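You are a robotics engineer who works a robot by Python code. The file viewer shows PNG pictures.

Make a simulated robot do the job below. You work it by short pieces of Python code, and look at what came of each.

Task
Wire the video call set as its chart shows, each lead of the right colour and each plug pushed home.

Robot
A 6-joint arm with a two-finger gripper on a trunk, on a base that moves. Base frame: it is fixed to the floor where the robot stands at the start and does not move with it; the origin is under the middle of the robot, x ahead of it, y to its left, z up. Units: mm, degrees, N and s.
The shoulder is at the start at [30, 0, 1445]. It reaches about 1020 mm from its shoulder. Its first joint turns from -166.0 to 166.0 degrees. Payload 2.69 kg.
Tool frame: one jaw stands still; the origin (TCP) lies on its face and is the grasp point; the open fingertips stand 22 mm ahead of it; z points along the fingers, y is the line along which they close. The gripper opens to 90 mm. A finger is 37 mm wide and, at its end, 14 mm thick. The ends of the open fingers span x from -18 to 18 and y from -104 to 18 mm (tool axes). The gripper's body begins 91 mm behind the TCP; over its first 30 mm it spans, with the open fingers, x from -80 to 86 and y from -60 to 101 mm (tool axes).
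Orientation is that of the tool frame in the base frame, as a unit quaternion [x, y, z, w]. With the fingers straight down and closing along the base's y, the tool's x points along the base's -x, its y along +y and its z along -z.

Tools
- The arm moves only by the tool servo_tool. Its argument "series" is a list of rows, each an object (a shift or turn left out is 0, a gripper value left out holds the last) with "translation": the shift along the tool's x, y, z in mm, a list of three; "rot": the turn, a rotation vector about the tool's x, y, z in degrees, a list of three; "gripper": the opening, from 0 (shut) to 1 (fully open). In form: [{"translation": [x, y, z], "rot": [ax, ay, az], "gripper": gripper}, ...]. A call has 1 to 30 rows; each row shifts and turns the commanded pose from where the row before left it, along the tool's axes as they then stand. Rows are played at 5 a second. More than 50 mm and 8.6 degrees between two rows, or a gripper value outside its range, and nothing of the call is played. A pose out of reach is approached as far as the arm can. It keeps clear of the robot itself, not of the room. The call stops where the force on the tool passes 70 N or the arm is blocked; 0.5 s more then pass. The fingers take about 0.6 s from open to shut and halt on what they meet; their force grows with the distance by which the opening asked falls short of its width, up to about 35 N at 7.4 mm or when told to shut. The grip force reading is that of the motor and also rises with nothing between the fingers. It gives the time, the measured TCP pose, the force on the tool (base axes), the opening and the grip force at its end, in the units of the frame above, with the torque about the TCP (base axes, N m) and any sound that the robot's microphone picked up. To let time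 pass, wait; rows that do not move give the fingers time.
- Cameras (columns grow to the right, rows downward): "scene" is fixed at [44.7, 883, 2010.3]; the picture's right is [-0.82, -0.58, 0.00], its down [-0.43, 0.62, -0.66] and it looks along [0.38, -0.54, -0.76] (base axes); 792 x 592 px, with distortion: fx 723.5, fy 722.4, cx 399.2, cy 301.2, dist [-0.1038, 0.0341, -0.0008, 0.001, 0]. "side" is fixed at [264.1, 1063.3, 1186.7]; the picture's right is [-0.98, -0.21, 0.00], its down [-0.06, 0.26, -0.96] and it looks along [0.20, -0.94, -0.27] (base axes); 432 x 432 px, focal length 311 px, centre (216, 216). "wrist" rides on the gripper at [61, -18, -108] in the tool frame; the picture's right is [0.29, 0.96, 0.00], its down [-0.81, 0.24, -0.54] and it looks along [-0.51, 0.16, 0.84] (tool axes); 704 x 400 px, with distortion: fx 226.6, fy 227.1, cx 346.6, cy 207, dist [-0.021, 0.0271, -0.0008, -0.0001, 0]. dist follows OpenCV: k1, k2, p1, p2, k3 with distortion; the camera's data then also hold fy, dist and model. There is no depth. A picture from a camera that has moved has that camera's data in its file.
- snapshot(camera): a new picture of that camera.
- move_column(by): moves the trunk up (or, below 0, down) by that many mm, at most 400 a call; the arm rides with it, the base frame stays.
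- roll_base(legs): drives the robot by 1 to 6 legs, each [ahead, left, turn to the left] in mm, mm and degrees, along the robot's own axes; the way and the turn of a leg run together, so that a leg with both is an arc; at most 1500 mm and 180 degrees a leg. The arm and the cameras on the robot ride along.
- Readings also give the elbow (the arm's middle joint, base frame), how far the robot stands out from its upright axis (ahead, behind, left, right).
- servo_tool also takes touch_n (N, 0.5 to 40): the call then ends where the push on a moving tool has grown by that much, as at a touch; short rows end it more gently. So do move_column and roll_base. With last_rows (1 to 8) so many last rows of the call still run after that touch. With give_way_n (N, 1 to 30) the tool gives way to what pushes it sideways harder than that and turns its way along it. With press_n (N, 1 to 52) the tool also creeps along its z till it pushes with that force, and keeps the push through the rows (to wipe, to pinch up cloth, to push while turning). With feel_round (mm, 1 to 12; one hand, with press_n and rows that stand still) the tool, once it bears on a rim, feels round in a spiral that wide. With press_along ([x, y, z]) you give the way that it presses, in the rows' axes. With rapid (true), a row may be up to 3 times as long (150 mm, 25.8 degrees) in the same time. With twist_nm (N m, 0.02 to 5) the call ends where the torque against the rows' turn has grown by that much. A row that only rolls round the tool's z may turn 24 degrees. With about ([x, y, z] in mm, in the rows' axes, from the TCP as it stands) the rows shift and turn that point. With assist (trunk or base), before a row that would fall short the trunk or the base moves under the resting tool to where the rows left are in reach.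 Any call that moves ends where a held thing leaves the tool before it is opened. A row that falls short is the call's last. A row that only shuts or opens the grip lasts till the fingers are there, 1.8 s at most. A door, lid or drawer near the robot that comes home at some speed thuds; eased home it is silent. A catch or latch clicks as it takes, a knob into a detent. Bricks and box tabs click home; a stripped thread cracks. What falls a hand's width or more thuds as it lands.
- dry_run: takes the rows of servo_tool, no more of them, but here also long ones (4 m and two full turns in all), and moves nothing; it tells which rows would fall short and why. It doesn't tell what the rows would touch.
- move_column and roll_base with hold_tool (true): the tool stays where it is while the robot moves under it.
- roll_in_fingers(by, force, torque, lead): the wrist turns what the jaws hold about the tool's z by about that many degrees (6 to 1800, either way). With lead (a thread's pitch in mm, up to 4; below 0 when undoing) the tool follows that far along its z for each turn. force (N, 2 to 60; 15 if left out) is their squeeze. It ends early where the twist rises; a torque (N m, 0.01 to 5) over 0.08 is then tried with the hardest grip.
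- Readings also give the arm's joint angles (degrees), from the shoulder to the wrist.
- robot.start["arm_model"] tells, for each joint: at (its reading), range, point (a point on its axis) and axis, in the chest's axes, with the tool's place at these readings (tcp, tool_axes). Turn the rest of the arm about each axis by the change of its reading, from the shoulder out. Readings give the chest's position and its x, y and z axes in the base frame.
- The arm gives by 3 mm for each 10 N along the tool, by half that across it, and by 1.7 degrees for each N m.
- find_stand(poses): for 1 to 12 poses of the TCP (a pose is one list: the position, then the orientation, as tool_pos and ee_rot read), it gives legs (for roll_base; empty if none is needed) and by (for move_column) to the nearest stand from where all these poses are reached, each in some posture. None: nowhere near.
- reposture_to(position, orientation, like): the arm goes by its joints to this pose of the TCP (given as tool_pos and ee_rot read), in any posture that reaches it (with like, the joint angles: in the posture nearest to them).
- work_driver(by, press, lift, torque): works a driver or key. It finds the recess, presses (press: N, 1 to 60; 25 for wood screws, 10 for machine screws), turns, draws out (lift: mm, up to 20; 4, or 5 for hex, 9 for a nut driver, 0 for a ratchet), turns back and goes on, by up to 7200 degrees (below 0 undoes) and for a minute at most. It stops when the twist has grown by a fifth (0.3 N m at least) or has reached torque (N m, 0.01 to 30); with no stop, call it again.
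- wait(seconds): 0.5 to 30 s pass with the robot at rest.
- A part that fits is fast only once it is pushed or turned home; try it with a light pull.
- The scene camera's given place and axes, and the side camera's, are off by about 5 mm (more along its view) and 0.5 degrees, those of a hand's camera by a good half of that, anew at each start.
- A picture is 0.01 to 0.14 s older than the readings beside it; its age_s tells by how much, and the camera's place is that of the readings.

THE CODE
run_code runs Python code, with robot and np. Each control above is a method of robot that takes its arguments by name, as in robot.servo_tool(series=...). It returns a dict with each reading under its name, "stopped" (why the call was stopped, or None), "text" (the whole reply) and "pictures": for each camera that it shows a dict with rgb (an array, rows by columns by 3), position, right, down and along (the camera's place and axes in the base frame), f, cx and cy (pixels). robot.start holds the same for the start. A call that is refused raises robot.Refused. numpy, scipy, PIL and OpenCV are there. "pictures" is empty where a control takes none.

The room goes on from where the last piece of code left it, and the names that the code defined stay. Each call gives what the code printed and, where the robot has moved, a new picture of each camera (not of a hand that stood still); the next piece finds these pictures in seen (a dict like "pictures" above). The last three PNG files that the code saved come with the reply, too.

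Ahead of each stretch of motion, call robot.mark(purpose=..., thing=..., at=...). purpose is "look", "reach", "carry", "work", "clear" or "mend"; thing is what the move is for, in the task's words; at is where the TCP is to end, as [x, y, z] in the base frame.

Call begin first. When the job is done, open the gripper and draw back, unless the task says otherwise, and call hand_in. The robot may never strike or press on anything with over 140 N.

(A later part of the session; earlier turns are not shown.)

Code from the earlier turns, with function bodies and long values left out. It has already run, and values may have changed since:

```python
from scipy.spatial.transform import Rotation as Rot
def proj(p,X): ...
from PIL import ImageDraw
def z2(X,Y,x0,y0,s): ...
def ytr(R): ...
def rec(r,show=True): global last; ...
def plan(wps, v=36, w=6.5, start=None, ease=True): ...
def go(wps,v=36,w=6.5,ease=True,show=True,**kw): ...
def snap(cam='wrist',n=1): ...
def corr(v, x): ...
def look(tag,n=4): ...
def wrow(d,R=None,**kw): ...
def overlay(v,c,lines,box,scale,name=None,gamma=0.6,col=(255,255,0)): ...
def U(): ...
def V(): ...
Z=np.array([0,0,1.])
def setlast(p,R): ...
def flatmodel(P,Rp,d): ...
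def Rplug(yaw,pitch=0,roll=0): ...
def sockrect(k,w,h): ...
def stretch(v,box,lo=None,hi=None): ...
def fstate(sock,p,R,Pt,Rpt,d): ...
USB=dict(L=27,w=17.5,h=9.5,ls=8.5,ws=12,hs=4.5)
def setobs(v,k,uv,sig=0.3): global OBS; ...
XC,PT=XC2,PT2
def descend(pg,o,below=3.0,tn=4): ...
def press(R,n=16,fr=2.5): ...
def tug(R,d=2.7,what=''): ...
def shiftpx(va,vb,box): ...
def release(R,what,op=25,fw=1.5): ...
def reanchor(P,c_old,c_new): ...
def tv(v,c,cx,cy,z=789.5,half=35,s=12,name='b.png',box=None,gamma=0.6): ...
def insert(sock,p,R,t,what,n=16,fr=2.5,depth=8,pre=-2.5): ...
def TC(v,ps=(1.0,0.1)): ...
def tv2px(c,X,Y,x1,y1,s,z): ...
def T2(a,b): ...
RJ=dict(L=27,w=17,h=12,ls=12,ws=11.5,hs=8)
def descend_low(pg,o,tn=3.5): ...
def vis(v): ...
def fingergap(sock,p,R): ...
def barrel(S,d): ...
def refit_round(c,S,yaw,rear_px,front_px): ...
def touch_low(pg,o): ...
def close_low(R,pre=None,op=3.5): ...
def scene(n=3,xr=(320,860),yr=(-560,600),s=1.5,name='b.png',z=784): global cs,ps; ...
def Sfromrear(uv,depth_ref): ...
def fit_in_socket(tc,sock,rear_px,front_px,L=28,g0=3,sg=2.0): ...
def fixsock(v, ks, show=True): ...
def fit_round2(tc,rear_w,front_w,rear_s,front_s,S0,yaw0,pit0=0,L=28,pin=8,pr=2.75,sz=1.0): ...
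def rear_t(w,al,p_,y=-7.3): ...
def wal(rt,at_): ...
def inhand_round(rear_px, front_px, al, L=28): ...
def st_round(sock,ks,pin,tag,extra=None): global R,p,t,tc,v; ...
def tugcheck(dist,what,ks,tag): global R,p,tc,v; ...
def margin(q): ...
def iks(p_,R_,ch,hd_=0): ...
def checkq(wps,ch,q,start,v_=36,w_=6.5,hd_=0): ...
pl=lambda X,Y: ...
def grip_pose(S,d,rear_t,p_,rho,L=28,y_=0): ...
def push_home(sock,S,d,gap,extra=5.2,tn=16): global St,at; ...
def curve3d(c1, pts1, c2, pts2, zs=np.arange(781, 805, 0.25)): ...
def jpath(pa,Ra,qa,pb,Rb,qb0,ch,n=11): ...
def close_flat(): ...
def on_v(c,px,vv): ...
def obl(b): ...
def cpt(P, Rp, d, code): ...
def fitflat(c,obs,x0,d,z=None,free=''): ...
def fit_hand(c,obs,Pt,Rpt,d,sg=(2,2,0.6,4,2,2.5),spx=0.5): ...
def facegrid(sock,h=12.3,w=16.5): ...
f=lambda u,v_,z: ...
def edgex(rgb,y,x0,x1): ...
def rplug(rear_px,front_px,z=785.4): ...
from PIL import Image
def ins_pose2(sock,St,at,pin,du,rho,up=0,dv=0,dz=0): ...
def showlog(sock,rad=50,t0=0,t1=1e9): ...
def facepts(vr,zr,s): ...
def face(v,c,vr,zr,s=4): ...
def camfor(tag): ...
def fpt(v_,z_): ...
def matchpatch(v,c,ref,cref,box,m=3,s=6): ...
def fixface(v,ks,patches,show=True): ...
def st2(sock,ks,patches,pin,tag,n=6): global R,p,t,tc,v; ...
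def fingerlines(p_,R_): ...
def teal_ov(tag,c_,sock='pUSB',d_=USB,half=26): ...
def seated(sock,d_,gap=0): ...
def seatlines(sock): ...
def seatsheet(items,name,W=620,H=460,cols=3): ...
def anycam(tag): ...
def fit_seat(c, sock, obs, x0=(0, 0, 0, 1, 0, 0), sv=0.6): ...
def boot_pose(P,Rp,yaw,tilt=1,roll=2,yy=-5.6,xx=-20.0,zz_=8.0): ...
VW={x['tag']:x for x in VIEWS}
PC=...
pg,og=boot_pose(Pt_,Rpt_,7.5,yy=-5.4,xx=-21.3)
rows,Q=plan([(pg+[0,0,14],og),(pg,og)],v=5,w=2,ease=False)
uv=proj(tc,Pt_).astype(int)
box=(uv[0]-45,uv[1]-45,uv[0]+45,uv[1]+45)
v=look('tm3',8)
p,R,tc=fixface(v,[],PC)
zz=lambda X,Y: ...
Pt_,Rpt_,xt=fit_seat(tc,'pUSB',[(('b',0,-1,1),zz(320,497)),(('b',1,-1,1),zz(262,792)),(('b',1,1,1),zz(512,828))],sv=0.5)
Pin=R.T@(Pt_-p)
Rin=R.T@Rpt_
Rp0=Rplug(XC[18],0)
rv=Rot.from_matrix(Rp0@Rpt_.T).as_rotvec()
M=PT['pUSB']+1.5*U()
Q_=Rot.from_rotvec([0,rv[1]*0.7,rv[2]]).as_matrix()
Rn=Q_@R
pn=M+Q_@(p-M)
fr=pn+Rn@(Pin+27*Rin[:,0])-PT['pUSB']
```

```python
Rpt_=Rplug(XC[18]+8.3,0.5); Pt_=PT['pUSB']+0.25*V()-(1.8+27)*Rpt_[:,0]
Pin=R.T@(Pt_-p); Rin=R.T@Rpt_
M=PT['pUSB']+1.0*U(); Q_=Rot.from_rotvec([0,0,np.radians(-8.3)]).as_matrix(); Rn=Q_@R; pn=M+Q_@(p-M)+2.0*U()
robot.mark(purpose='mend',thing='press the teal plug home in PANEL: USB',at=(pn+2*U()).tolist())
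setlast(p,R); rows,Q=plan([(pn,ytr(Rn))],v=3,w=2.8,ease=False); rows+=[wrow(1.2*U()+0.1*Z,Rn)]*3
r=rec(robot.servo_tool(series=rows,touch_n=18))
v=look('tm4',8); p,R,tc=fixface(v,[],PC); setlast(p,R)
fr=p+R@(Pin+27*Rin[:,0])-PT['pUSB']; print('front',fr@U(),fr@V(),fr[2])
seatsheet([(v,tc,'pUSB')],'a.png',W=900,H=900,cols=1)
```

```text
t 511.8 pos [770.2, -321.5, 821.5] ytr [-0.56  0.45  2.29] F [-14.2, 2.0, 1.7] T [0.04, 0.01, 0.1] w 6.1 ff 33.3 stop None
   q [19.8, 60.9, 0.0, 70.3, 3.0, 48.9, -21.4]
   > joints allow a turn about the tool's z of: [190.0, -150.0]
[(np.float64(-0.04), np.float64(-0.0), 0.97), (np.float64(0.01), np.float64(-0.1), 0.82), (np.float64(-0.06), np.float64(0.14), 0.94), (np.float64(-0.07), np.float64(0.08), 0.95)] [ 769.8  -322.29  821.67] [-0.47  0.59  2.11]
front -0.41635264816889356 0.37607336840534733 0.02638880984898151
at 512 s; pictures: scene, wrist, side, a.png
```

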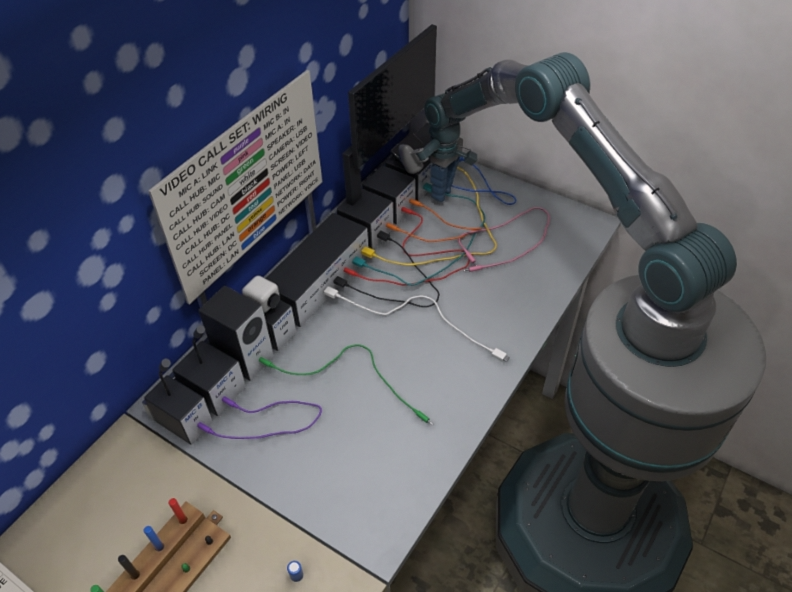

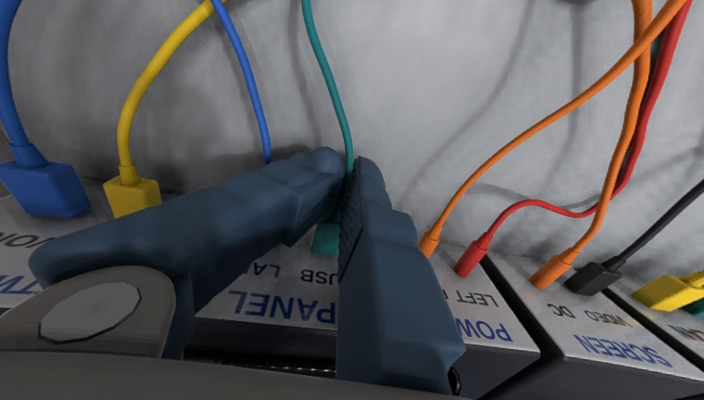

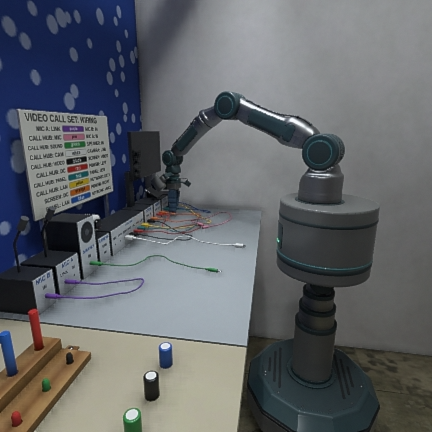

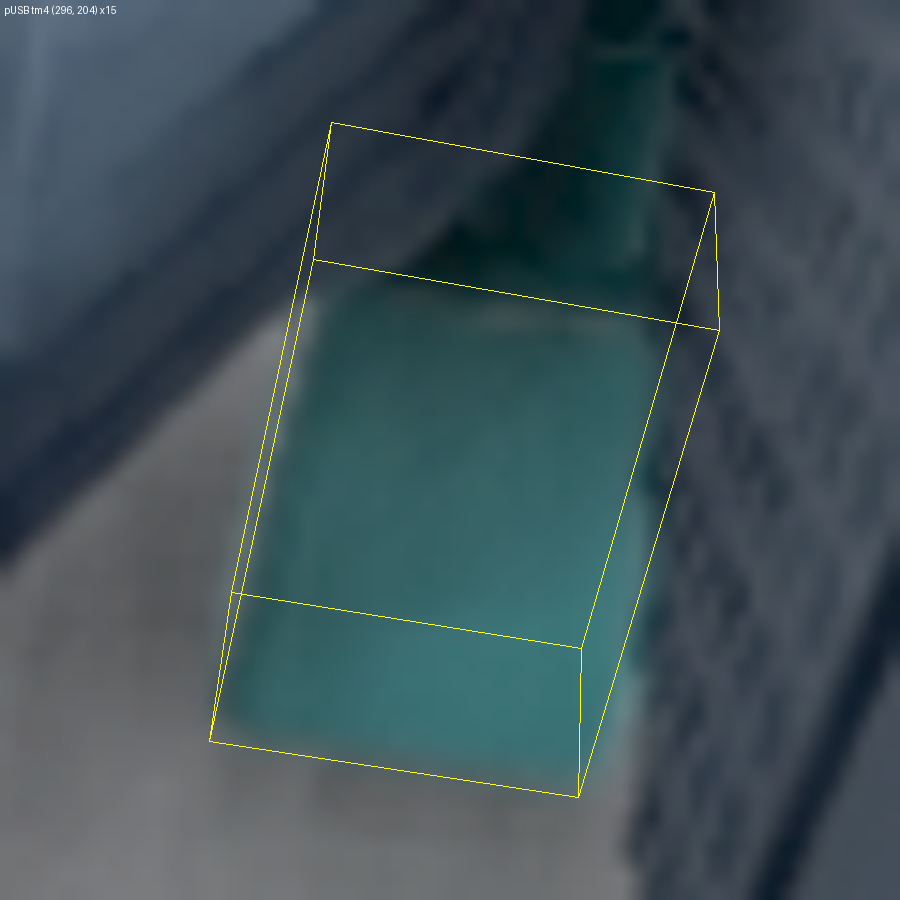

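```python
r=rec(robot.servo_tool(series=[wrow(0.9*U()+0.35*V()+0.15*Z,R),wrow(0.9*U(),R)]))
v=look('tm5',8); p,R,tc=fixface(v,[],PC); setlast(p,R)
fr=p+R@(Pin+27*Rin[:,0])-PT['pUSB']; print('front',fr@U(),fr@V(),fr[2])
seatsheet([(v,tc,'pUSB')],'a.png',W=900,H=900,cols=1)
```

```text
t 512.6 pos [768.9, -321.8, 821.8] ytr [-0.34  0.34  2.52] F [-18.3, 1.7, 2.3] T [0.08, 0.05, 0.13] w 6.1 ff 33.9 stop None
   q [19.8, 61.3, 0.0, 69.7, 3.2, 49.4, -21.7]
   > joints allow a turn about the tool's z of: [190.0, -150.0]
[(np.float64(-0.06), np.float64(0.06), 0.97), (np.float64(0.02), np.float64(-0.08), 0.82), (np.float64(0.1), np.float64(0.04), 0.93), (np.float64(-0.04), np.float64(0.01), 0.96)] [ 770.44 -322.43  820.7 ] [-0.21  0.27  2.39]
front 0.19507806577412948 0.46512008112011893 -1.2313258829528877
at 513 s; pictures: scene, wrist, side, a.png
```

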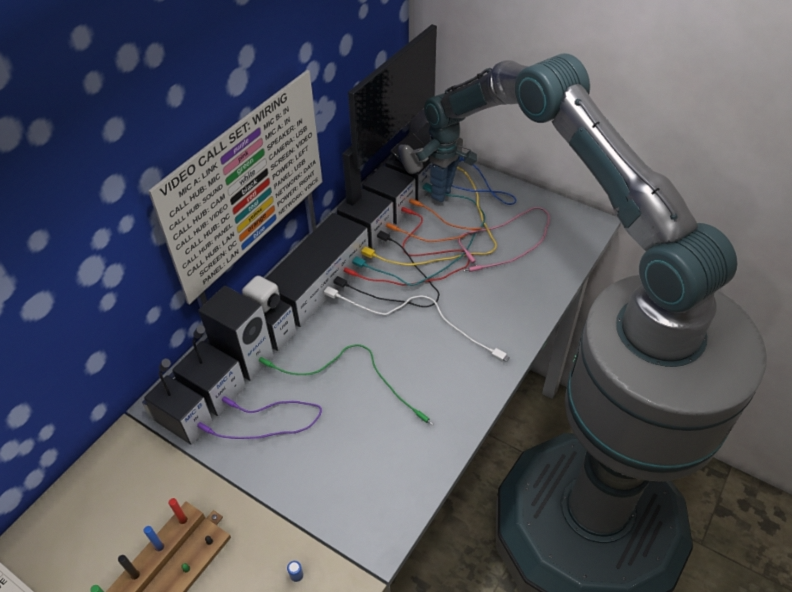

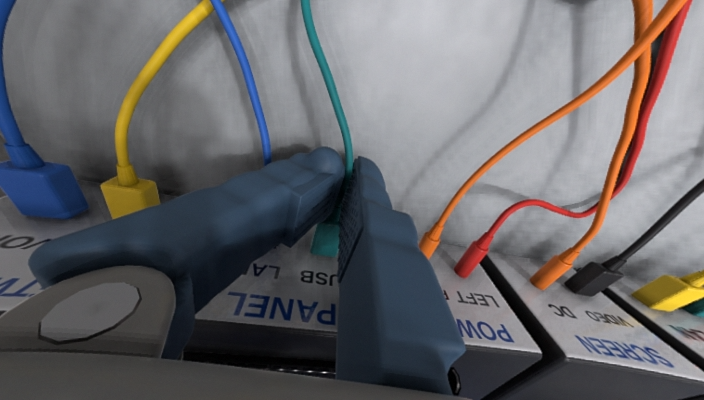

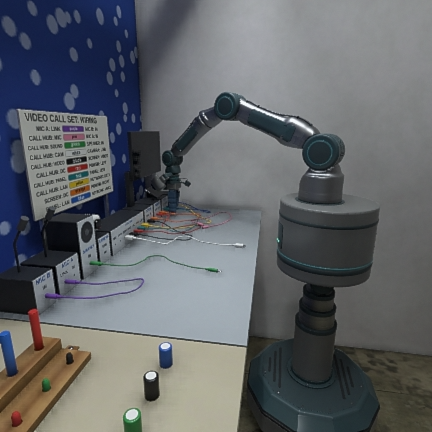

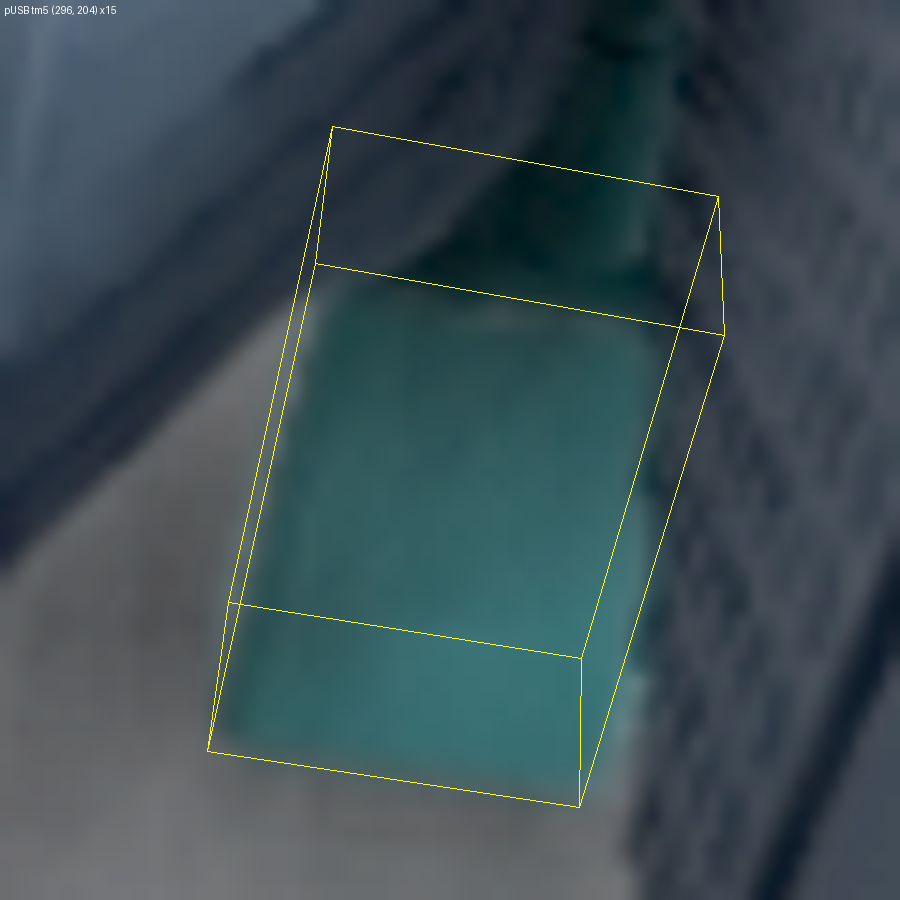

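```python
showlog('hCAM',60)
def rect_plug(v_,c_,sock,s=14):
    v0=PT[sock]@V(); im=face(v_,c_,(v0+22,v0-22),(800,848),s).astype(float); lo,hi=np.percentile(im,1),np.percentile(im,99)
    return (np.clip((im-lo)/(hi-lo),0,1)**0.8*255).astype(np.uint8)
ims=[]
for tg in ('pUSB3','pUSB4','pUSB5'):
    p_,R_,c_=fixface(VW[tg],[],[('pUSB1',(-355,-374,830,844)),('pUSB1',(-357,-400,851,866)),('pLAN3',(-238,-262,830,844)),('pLAN3',(-243,-263,852,866))]); ims.append(rect_plug(VW[tg],c_,'pUSB',10)); print(tg,(c_['position']-PT['pUSB']).round())
ims.append(rect_plug(v,tc,'pUSB',10)); print((tc['position']-PT['pUSB']).round())
im=Image.fromarray(np.hstack(ims)); dr=ImageDraw.Draw(im); y=(848-814.6-4.75)*10
for i in range(4): dr.line([(i*440+100,y),(i*440+150,y)],fill=(255,255,0)); dr.line([(i*440+290,y),(i*440+340,y)],fill=(255,255,0))
im.save('a.png')
```

```text
71.3 [-42.    6.2  15.9] [ 2.3  4.9 12.3] [-0.5  0.   0.1] None 16.1 34.9  []
72.3 [-35.5   6.9  18.2] [ 3.1  5.2 15.7] [-1.2 -1.4  0.8] None 16.1 34.5  []
72.8 [-33.5   5.8  18.1] [ 3.1  5.1 15.6] [ 1.4  0.1 -0.7] None 16.1 34.2  []
76.4 [-23.6   6.7  18.8] [ 1.6  2.3 15.8] [-2.9 -1.7  0.7] [-7.14, -0.1, 0.36] 16.1 34.9 stopped in row 10: it sank and ['snap']
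77.9 [-25.4   6.2  19.6] [ 1.7  2.6 15.7] [ 8.3  1.2 -3. ] [9.38, 0.64, -3.17] 16.1 35.2  []
79.0 [-25.3   6.2  19.9] [ 1.5  1.8 16. ] [-8.4 -1.4  2.2] [-8.65, -0.14, 1.66] 16.1 34.8  []
80.1 [-23.3   6.8  19.3] [ 1.4  1.4 15.7] [-20.7  -2.2   5.5] [-19.65, -2.02, 5.01] 16.1 35.0  []
81.7 [-24.4   6.   18.8] [ 1.8  2.2 15.7] [-0.8  1.9  0.8] None 24.7 0.0  []
[(np.float64(-0.03), np.float64(-0.07), 0.84), (np.float64(0.03), np.float64(-0.03), 0.82), (np.float64(-0.1), np.float64(0.13), 0.97), (np.float64(-0.08), np.float64(0.11), 0.96)] [ 795.15 -319.14  832.85] [ 0.67  7.28 15.93]
pUSB3 [-94. -39. 108.]
[(np.float64(-0.03), np.float64(-0.07), 0.84), (np.float64(0.03), np.float64(-0.03), 0.81), (np.float64(-0.1), np.float64(0.13), 0.97), (np.float64(-0.08), np.float64(0.12), 0.96)] [ 795.16 -319.14  832.85] [ 0.67  7.28 15.93]
pUSB4 [-94. -39. 108.]
[(np.float64(-0.01), np.float64(0.01), 0.92), (np.float64(-0.0), np.float64(-0.05), 0.86), (np.float64(-0.05), np.float64(0.08), 0.96), (np.float64(0.01), np.float64(0.04), 0.97)] [ 794.65 -319.14  832.82] [ 0.67  7.1  15.98]
pUSB5 [-95. -39. 108.]
[-107.  -19.  112.]
at 513 s; pictures: a.png
```

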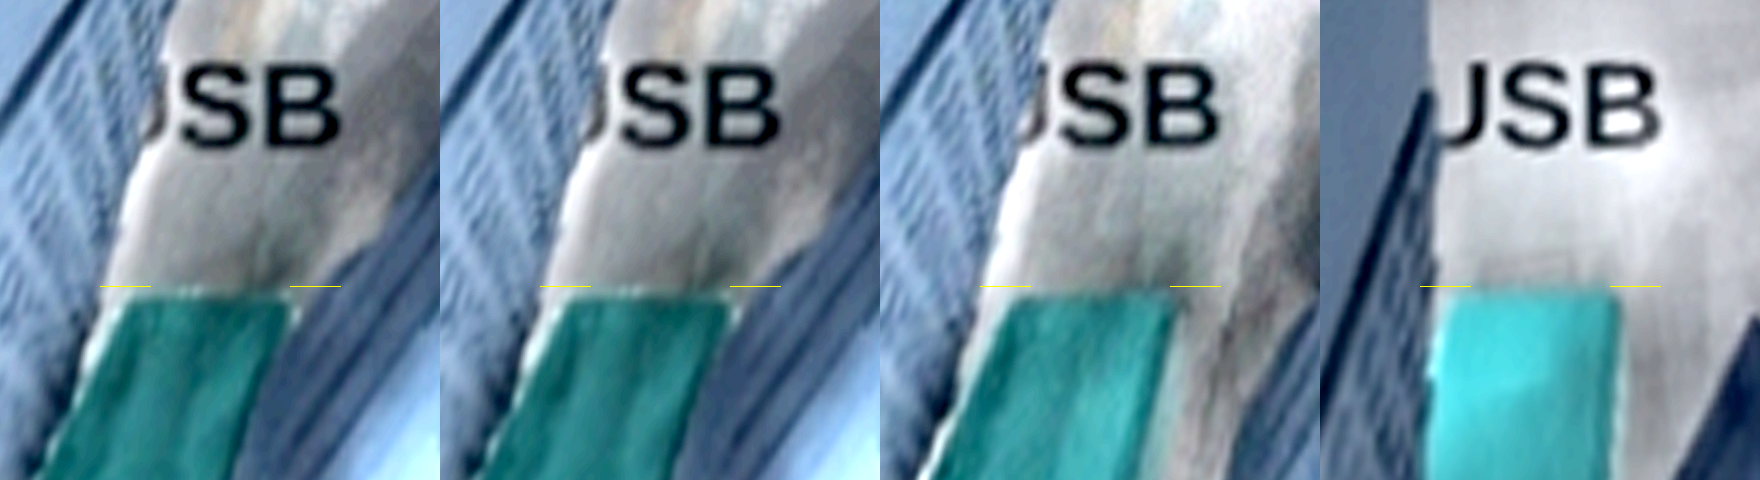

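```python
robot.mark(purpose='mend',thing='light pull on the teal plug in PANEL: USB',at=p.tolist())
r=rec(robot.servo_tool(series=[wrow(-3.1*U()+0.1*V(),R),wrow(-3.0*U()-0.2*Z,R),{},{},{}]))
v=look('tm6',8); p,R,tc=fixface(v,[],PC); setlast(p,R)
ims[0]=rect_plug(v,tc,'pUSB',10); im=Image.fromarray(np.hstack([ims[3],ims[0]])); dr=ImageDraw.Draw(im)
for i in range(2): dr.line([(i*440+100,y),(i*440+150,y)],fill=(255,255,0)); dr.line([(i*440+290,y),(i*440+340,y)],fill=(255,255,0))
im.save('a.png')
```

```text
t 513.6 pos [768.9, -321.9, 821.8] ytr [-0.1   0.8   2.29] F [-2.9, 3.2, -1.1] T [0.04, 0.11, 0.18] w 6.1 ff 33.0 stop None
   q [19.9, 60.6, 0.0, 70.9, 3.3, 48.4, -22.0]
   > mean force: [-3.99, 2.19, -1.35]
   > joints allow a turn about the tool's z of: [190.0, -150.0]
[(np.float64(-0.05), np.float64(0.01), 0.97), (np.float64(0.02), np.float64(-0.05), 0.82), (np.float64(0.01), np.float64(0.06), 0.93), (np.float64(-0.02), np.float64(0.04), 0.95)] [ 770.09 -322.55  820.94] [-0.13  0.65  2.2 ]
at 514 s; pictures: scene, wrist, side, a.png
```

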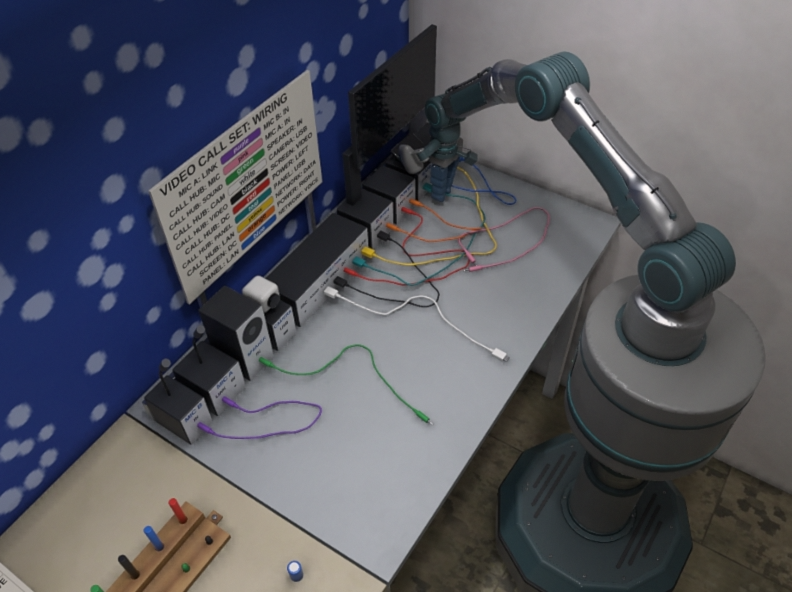

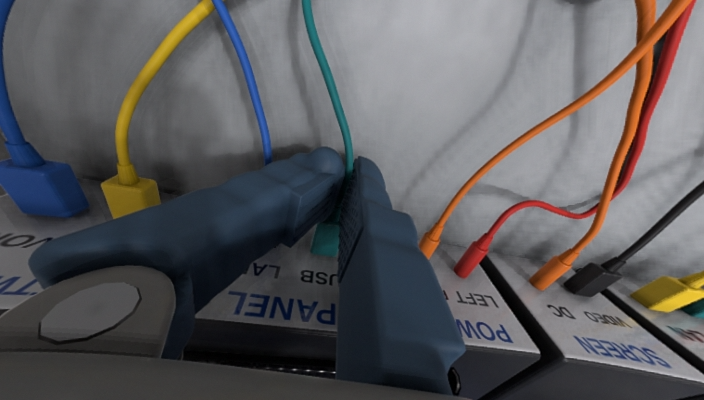

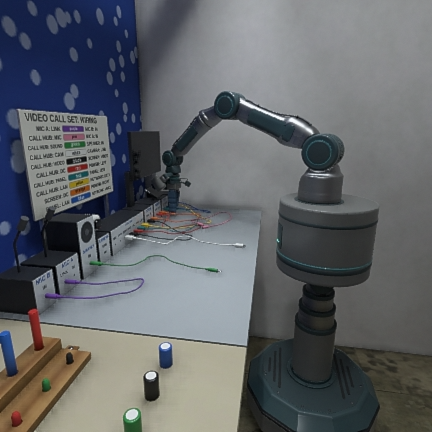

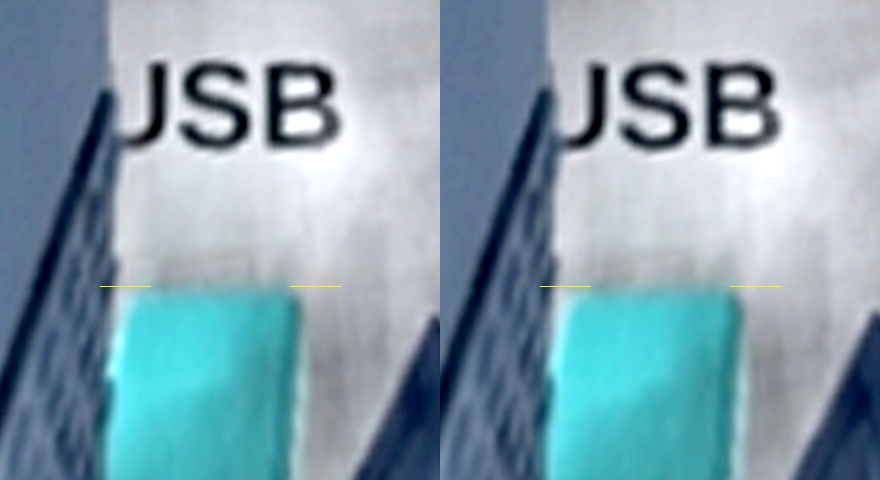

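```python
robot.mark(purpose='clear',thing='teal plug in PANEL: USB',at=(p+[0,0,26]).tolist())
r=rec(robot.servo_tool(series=[{'gripper':13.5/90},wrow(-1.8*U()+0.8*V(),R)]))
v=look('tm7',8); p,R,tc=fixface(v,[],PC); setlast(p,R); print('rear in tool',R.T@(PT['pUSB']-27*U()-p))
seatsheet([(v,tc,'pUSB')],'a.png',W=900,H=900,cols=1)
Rpb_=Rplug(XC[18]+0.5,0); Pb_=PT['pLAN']-28.7*Rpb_[:,0]; pg,og=boot_pose(Pb_,Rpb_,2.5,yy=-4.8,xx=-21.0); print(pg,og)
```

```text
t 515.5 pos [767.3, -320.9, 822.3] ytr [-0.67  0.79  2.3 ] F [0.0, -0.8, -0.2] T [0.02, -0.01, 0.0] w 14.2 ff 0.1 stop None
   q [19.8, 60.3, 0.0, 71.4, 3.2, 48.2, -21.5]
   > joints allow a turn about the tool's z of: [190.0, -150.0]
[(np.float64(-0.05), np.float64(0.01), 0.96), (np.float64(0.03), np.float64(-0.08), 0.83), (np.float64(-0.02), np.float64(0.1), 0.93), (np.float64(-0.04), np.float64(0.04), 0.95)] [ 768.83 -321.72  822.44] [-0.49  0.7   2.21]
rear in tool [-22.11  -5.57   7.94]
[ 769.55 -360.58  822.36] (2.5, 1, 2)
at 516 s; pictures: scene, wrist, side, a.png
```

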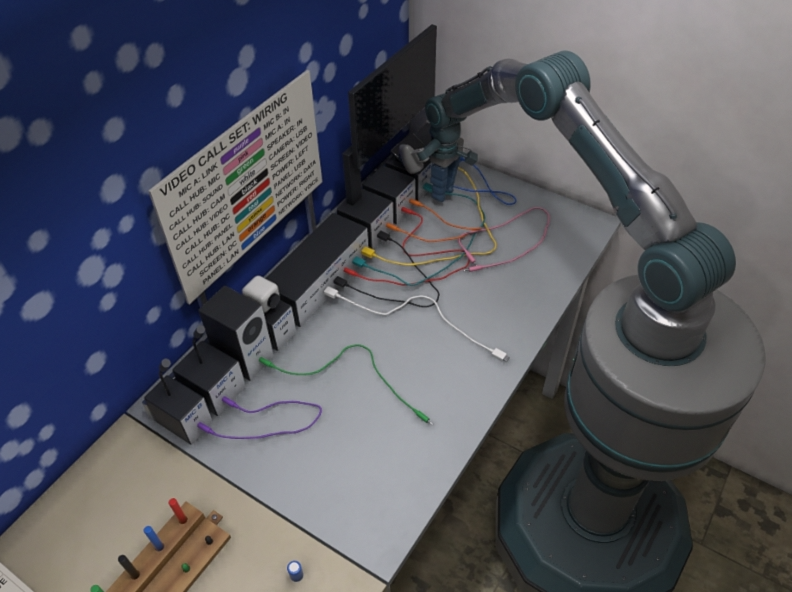

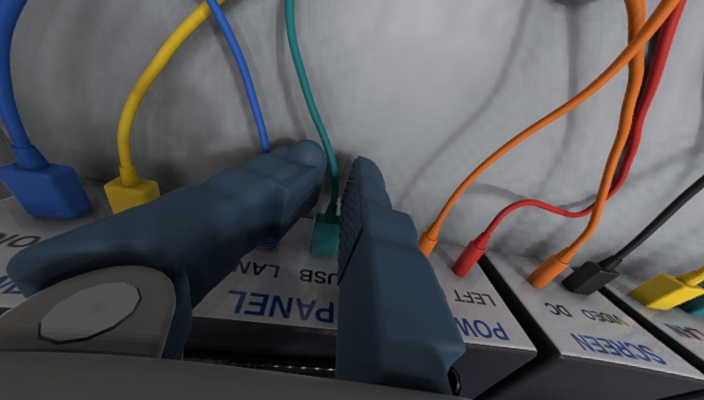

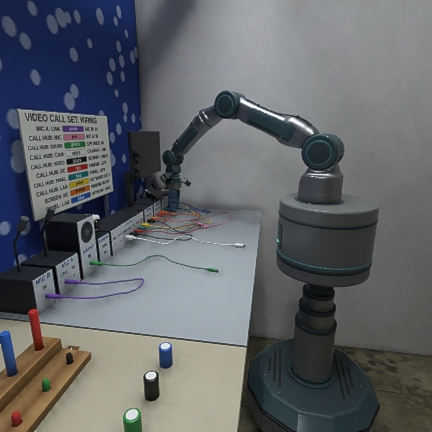

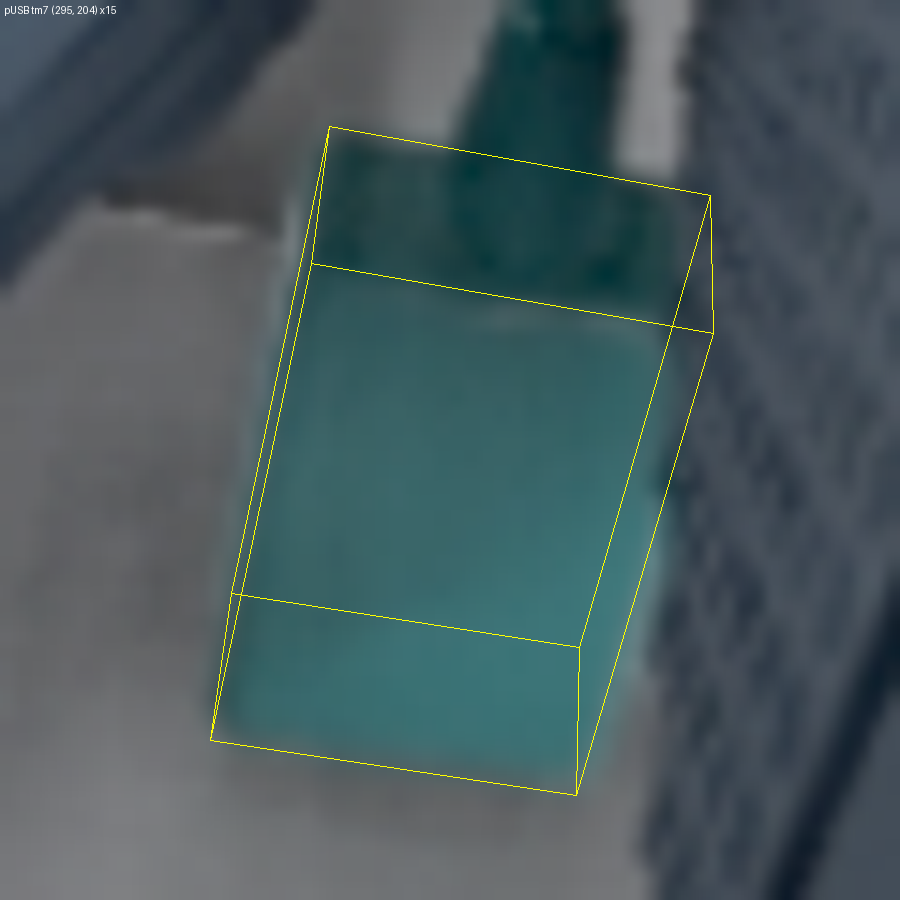

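```python
robot.mark(purpose='mend',thing='blue plug in PANEL: LAN, about 1 mm out',at=pg.tolist())
r=go([(p+[0,0,24],(-0.5,1,2)),((p+pg)/2+[0,0,33],(1,1,2)),(pg+[0,0,24],og)],v=16,w=4)
v=look('bm1',8)
PD=[('pLAN1',(-386,-412,830,844)),('pLAN1',(-388,-406,851,866)),('pLAN3',(-238,-262,830,844)),('pLAN3',(-243,-263,852,866)),('pLAN3',(-275,-303,852,866))]
p,R,tc=fixface(v,[],PD); setlast(p,R)
seatsheet([(v,tc,'pLAN'),(v,tc,'pUSB'),(v,tc,'pR')],'a.png',W=620,H=700,cols=3)
```

```text
t 517.4 pos [767.7, -358.8, 846.2] ytr [2.32 1.42 2.26] F [0.1, 0.3, 0.5] T [0.02, 0.01, -0.02] w 14.2 ff 0.1 stop None
   q [22.9, 59.6, 0.0, 68.5, 3.4, 51.4, -27.4]
   > joints allow a turn about the tool's z of: [200.0, -140.0]
   rows 7 err [-1.85  1.78 -0.16] [-0.18  0.42  0.26]
[(np.float64(0.01), np.float64(-0.02), 0.94), (np.float64(0.01), np.float64(-0.04), 0.92), (np.float64(-0.09), np.float64(0.1), 0.96), (np.float64(0.02), np.float64(0.02), 0.98), (np.float64(-0.01), np.float64(0.01), 0.98)] [ 768.36 -359.33  846.07] [2.28 1.48 2.19]
at 517 s; pictures: scene, wrist, side, a.png
```

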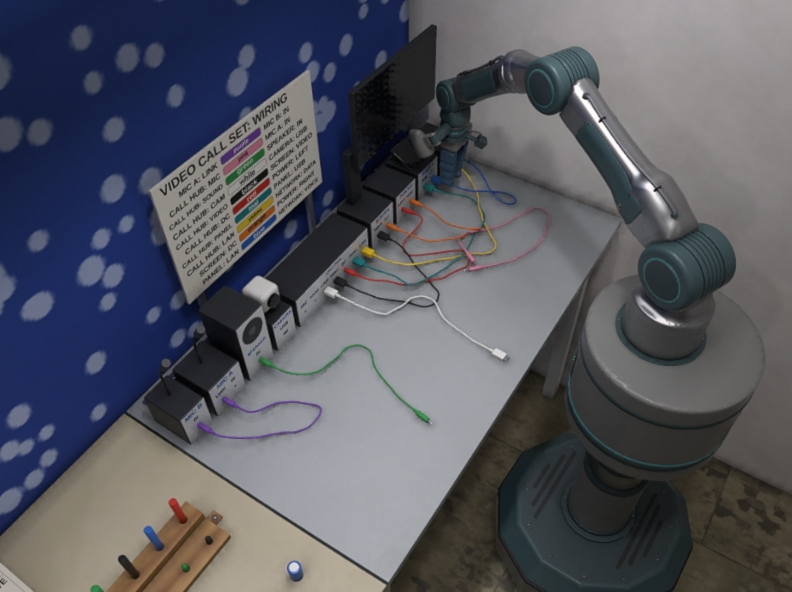

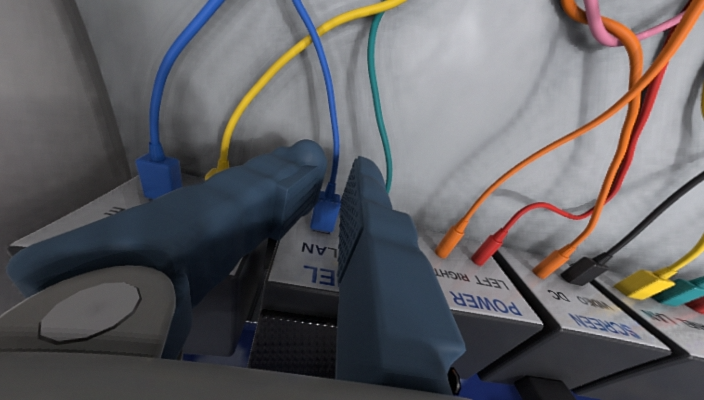

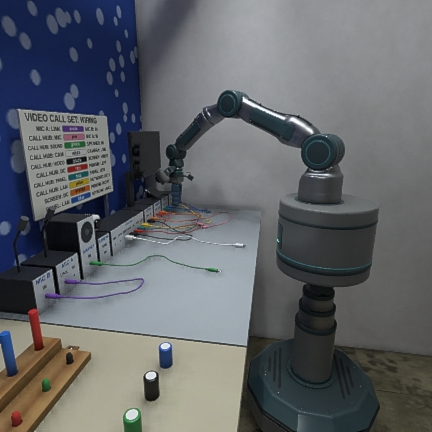

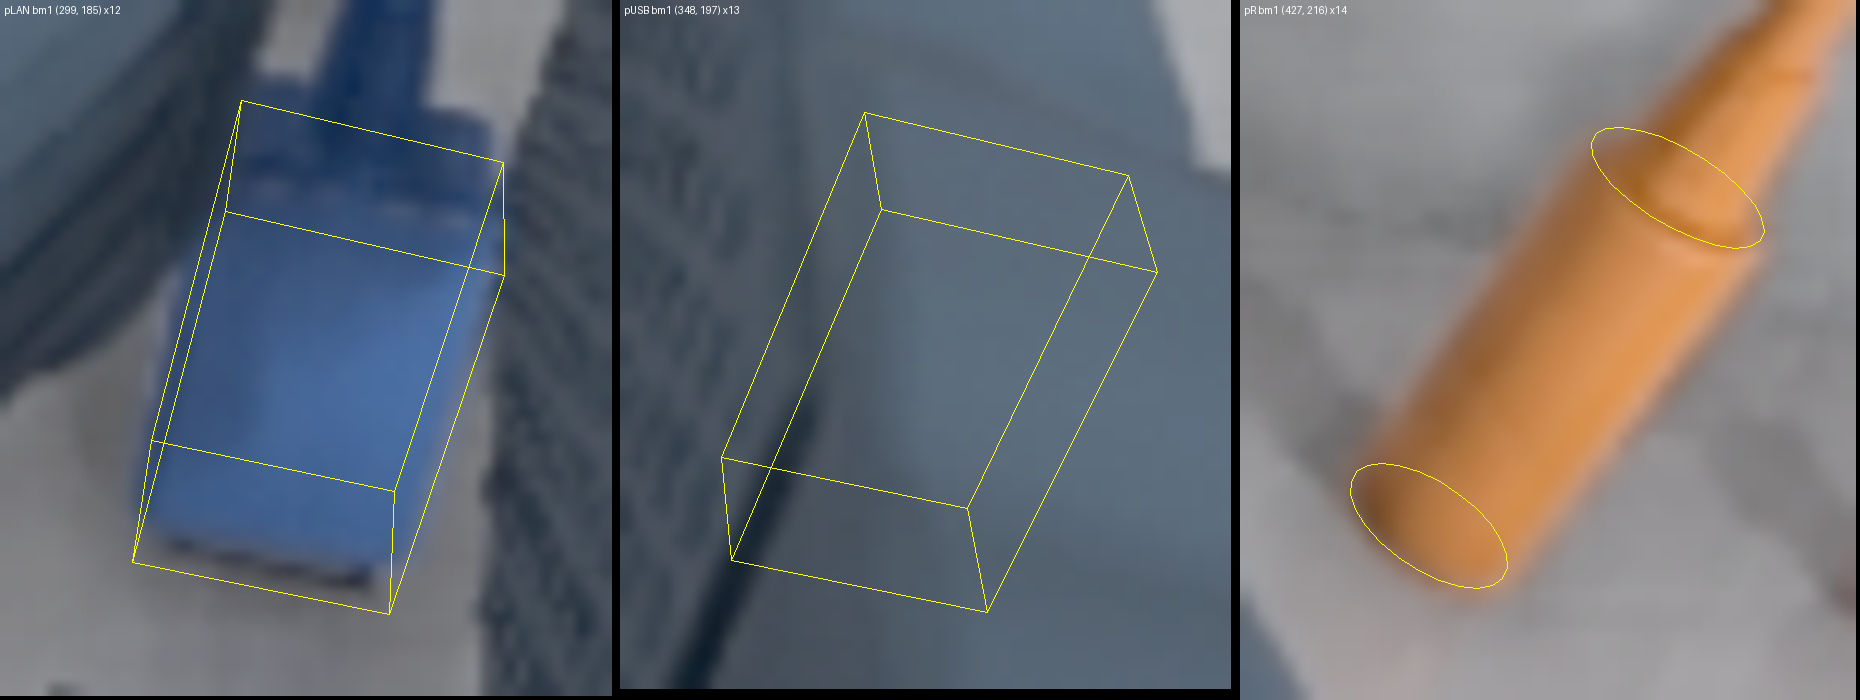

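```python
Rpb_=Rplug(XC[18]+1.8,0); Pb_=PT['pLAN']+0.1*V()-29.6*Rpb_[:,0]; pg,og=boot_pose(Pb_,Rpb_,3.5,yy=-5.2,xx=-21.0); print(pg,og,p)
rows,Q=plan([(pg+[0,0,14],og),(pg,og)],v=5,w=2,ease=False)
r=rec(robot.servo_tool(series=rows,touch_n=3.5))
v=look('bm2',8); p,R,tc=fixface(v,[],PD); setlast(p,R); print('rear in tool',R.T@(Pb_-p))
uv=proj(tc,Pb_).astype(int); box=(uv[0]-45,uv[1]-45,uv[0]+45,uv[1]+45); print(box)
overlay(v,tc,flatmodel(Pb_,Rpb_,RJ)[:12],box,10,'a.png',gamma=0.55)
```

```text
[ 768.61 -361.17  822.38] (3.5, 1, 2) [ 768.36 -359.33  846.07]
t 518.9 pos [767.0, -362.2, 822.2] ytr [3.34 1.09 2.03] F [0.0, -0.9, -0.1] T [0.04, 0.02, -0.03] w 14.2 ff 0.1 stop None
   q [22.9, 62.2, 0.0, 67.1, 3.0, 50.6, -28.2]
   > joints allow a turn about the tool's z of: [200.0, -140.0]
[(np.float64(-0.01), np.float64(-0.03), 0.88), (np.float64(0.01), np.float64(-0.0), 0.97), (np.float64(-0.1), np.float64(0.1), 0.96), (np.float64(0.0), np.float64(0.01), 0.97), (np.float64(-0.02), np.float64(0.02), 0.97)] [ 768.75 -362.3   822.16] [3.23 0.98 1.95]
rear in tool [-20.96  -3.95   7.82]
(np.int64(287), np.int64(172), np.int64(377), np.int64(262))
at 519 s; pictures: scene, wrist, side, a.png
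```

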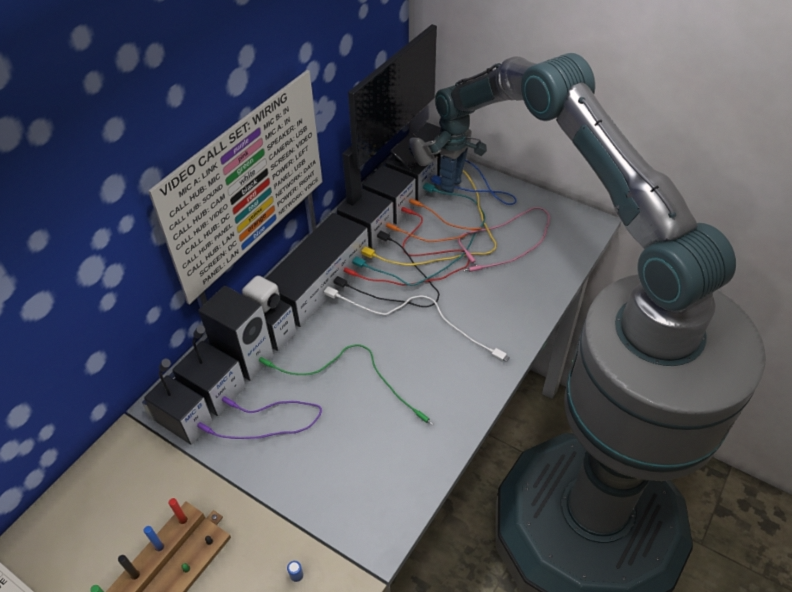

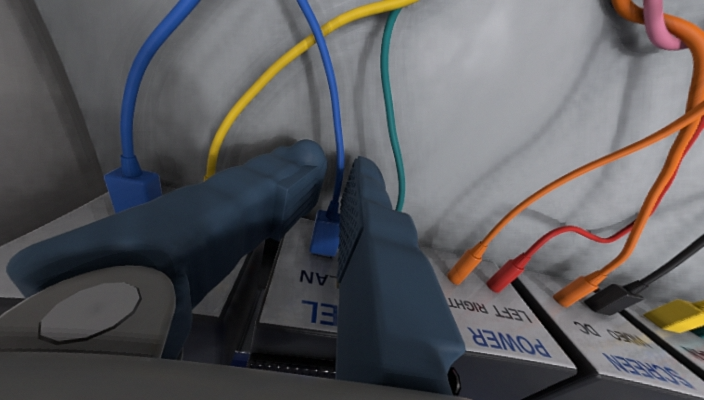

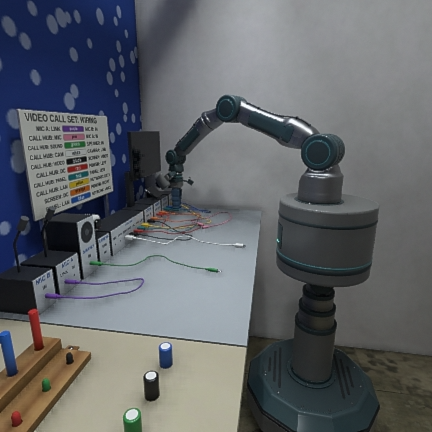

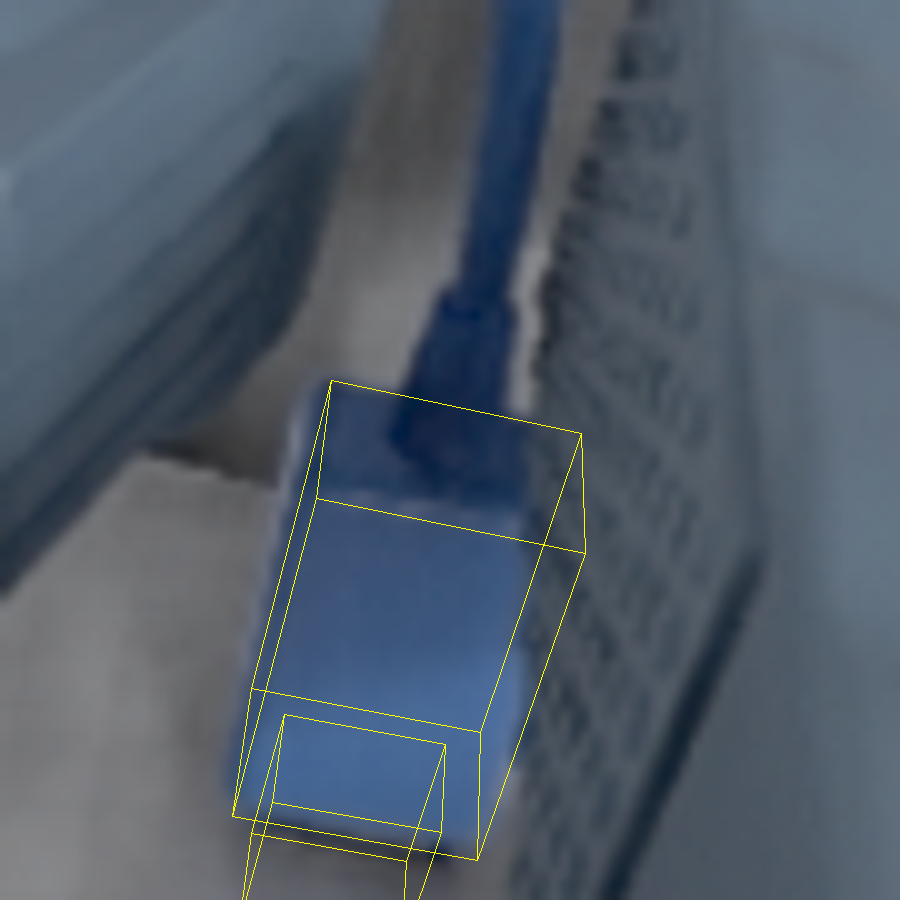

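```python
r=rec(robot.servo_tool(series=[wrow(0.5*U(),R,gripper=0.0),{},{},{}]))
v=look('bm3',6); p,R,tc=fixface(v,[],PD); setlast(p,R)
Pin=R.T@(Pb_-p); Rin=R.T@Rpb_; F=np.array(r['mean force'])
if abs(F[1])<3 and 5<r['width']<8:
    M=PT['pLAN']+2.0*U(); Q_=Rot.from_rotvec([0,0,np.radians(-2.2)]).as_matrix(); Rn=Q_@R; pn=M+Q_@(p-M)+2.0*U()
    robot.mark(purpose='mend',thing='press the blue plug home in PANEL: LAN',at=(pn+2*U()).tolist())
    rows,Q=plan([(pn,ytr(Rn))],v=3,w=2.8,ease=False); rows+=[wrow(1.6*U()+0.08*Z,Rn)]*5
    r=rec(robot.servo_tool(series=rows,touch_n=22))
    v=look('bm4',8); p,R,tc=fixface(v,[],PD); setlast(p,R)
    fr=p+R@(Pin+27*Rin[:,0])-PT['pLAN']; print('front',fr@U(),fr@V(),fr[2])
seatsheet([(v,tc,'pLAN')],'a.png',W=900,H=900,cols=1)
```

```text
t 520.0 pos [768.7, -361.2, 823.9] ytr [3.8  0.87 2.15] F [-0.3, 1.5, 1.0] T [-0.02, 0.03, 0.0] w 0.0 ff 28.8 stop None
   q [22.9, 62.3, 0.0, 66.8, 3.0, 50.9, -28.7]
   > mean force: [-0.43, 0.4, 0.22]
   > joints allow a turn about the tool's z of: [200.0, -140.0]
[(np.float64(0.0), np.float64(-0.06), 0.92), (np.float64(0.0), np.float64(-0.01), 0.98), (np.float64(-0.07), np.float64(0.11), 0.96), (np.float64(-0.03), np.float64(0.04), 0.97), (np.float64(-0.05), np.float64(0.05), 0.97)] [ 769.1  -362.26  822.94] [3.73 0.88 2.01]
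at 520 s; pictures: scene, wrist, side, a.png
```

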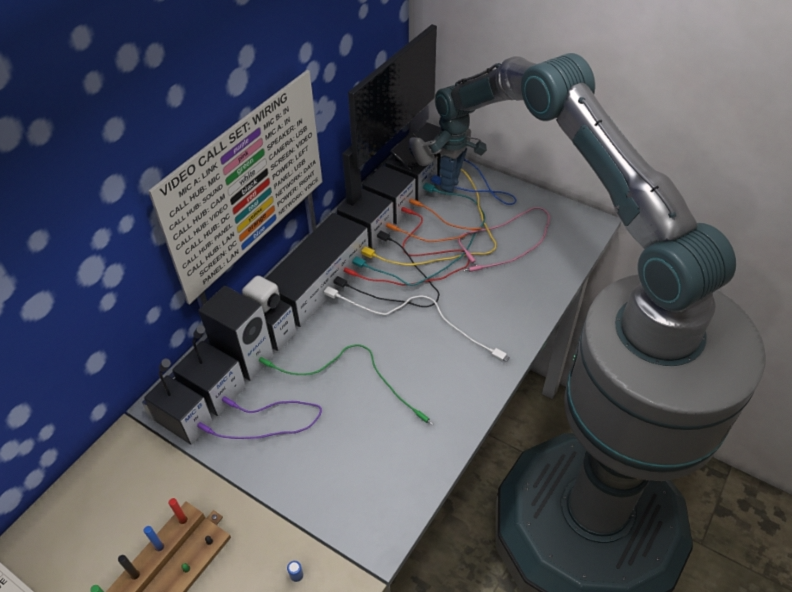

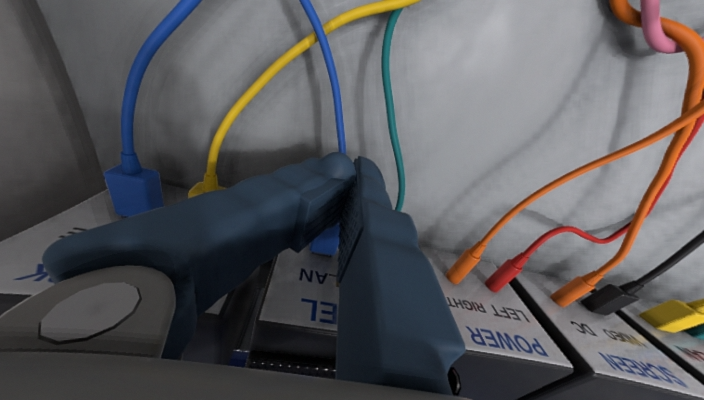

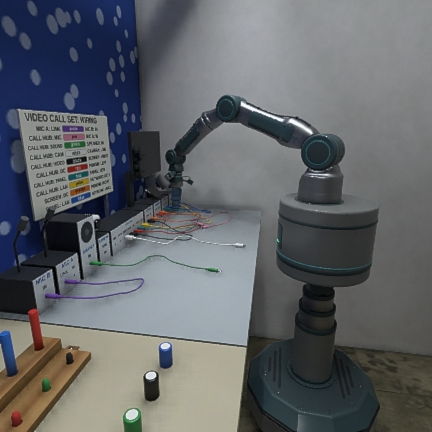

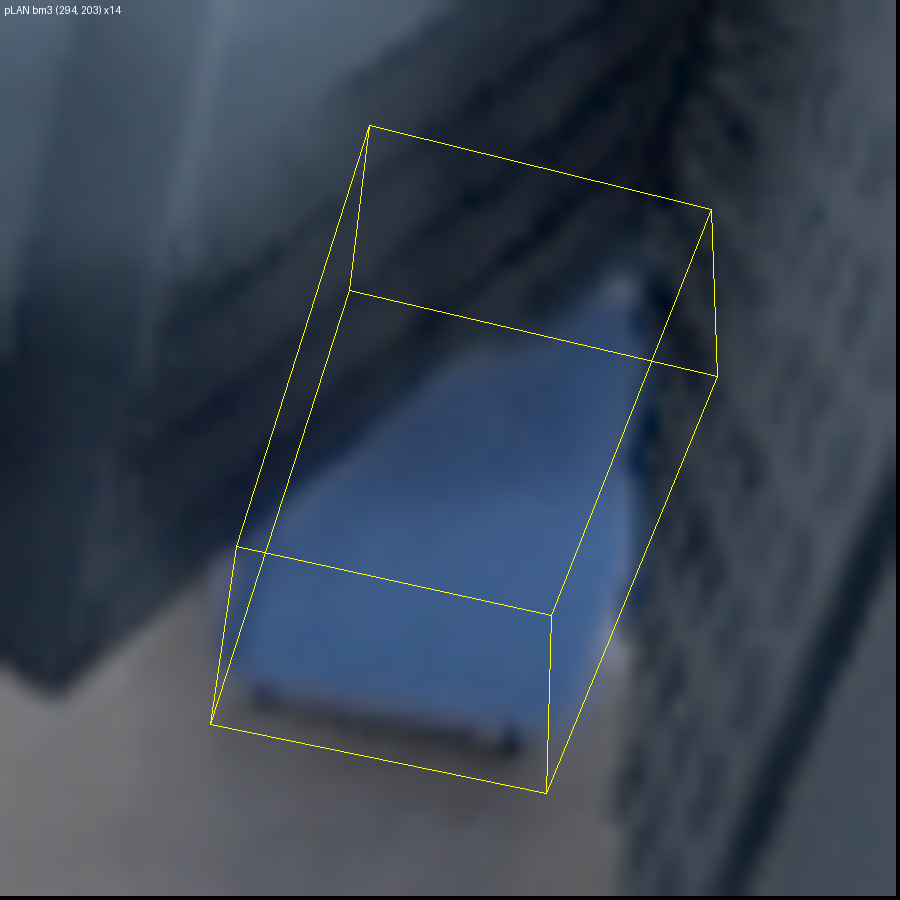

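```python
r=rec(robot.servo_tool(series=[wrow(2.5*Z+0.6*V(),R,gripper=14.5/90),{},{}]))
v=look('bm5',8); p,R,tc=fixface(v,[],PD); setlast(p,R); print('rear in tool',R.T@(Pb_-p))
overlay(v,tc,flatmodel(Pb_,Rpb_,RJ)[:12],box,10,'a.png',gamma=0.55)
rr,ps=snap('scene',8); ps['tag']='scene'; cs=corr(ps,XC); uv=proj(cs,PT['pLAN']).astype(int); overlay(ps,cs,seatlines('pLAN')+seatlines('pUSB'),(uv[0]-20,uv[1]-18,uv[0]+30,uv[1]+22),18,'b.png',gamma=0.7)
```

```text
t 520.7 pos [768.9, -362.1, 826.9] ytr [3.8  1.09 1.68] F [0.0, 0.1, -0.2] T [0.0, 0.01, -0.01] w 13.8 ff 0.0 stop None
   q [22.9, 61.9, 0.0, 67.2, 2.7, 50.5, -28.4]
   > mean force: [0.12, -0.39, -0.06]
   > joints allow a turn about the tool's z of: [200.0, -140.0]
[(np.float64(-0.0), np.float64(-0.03), 0.9), (np.float64(-0.0), np.float64(-0.01), 0.96), (np.float64(0.01), np.float64(0.04), 0.97), (np.float64(0.01), np.float64(0.02), 0.97), (np.float64(-0.07), np.float64(0.04), 0.97)] [ 769.8  -362.4   825.41] [3.77 1.06 1.64]
rear in tool [-19.8   -4.03  11.1 ]
at 521 s; pictures: scene, wrist, side, a.png, b.png
```

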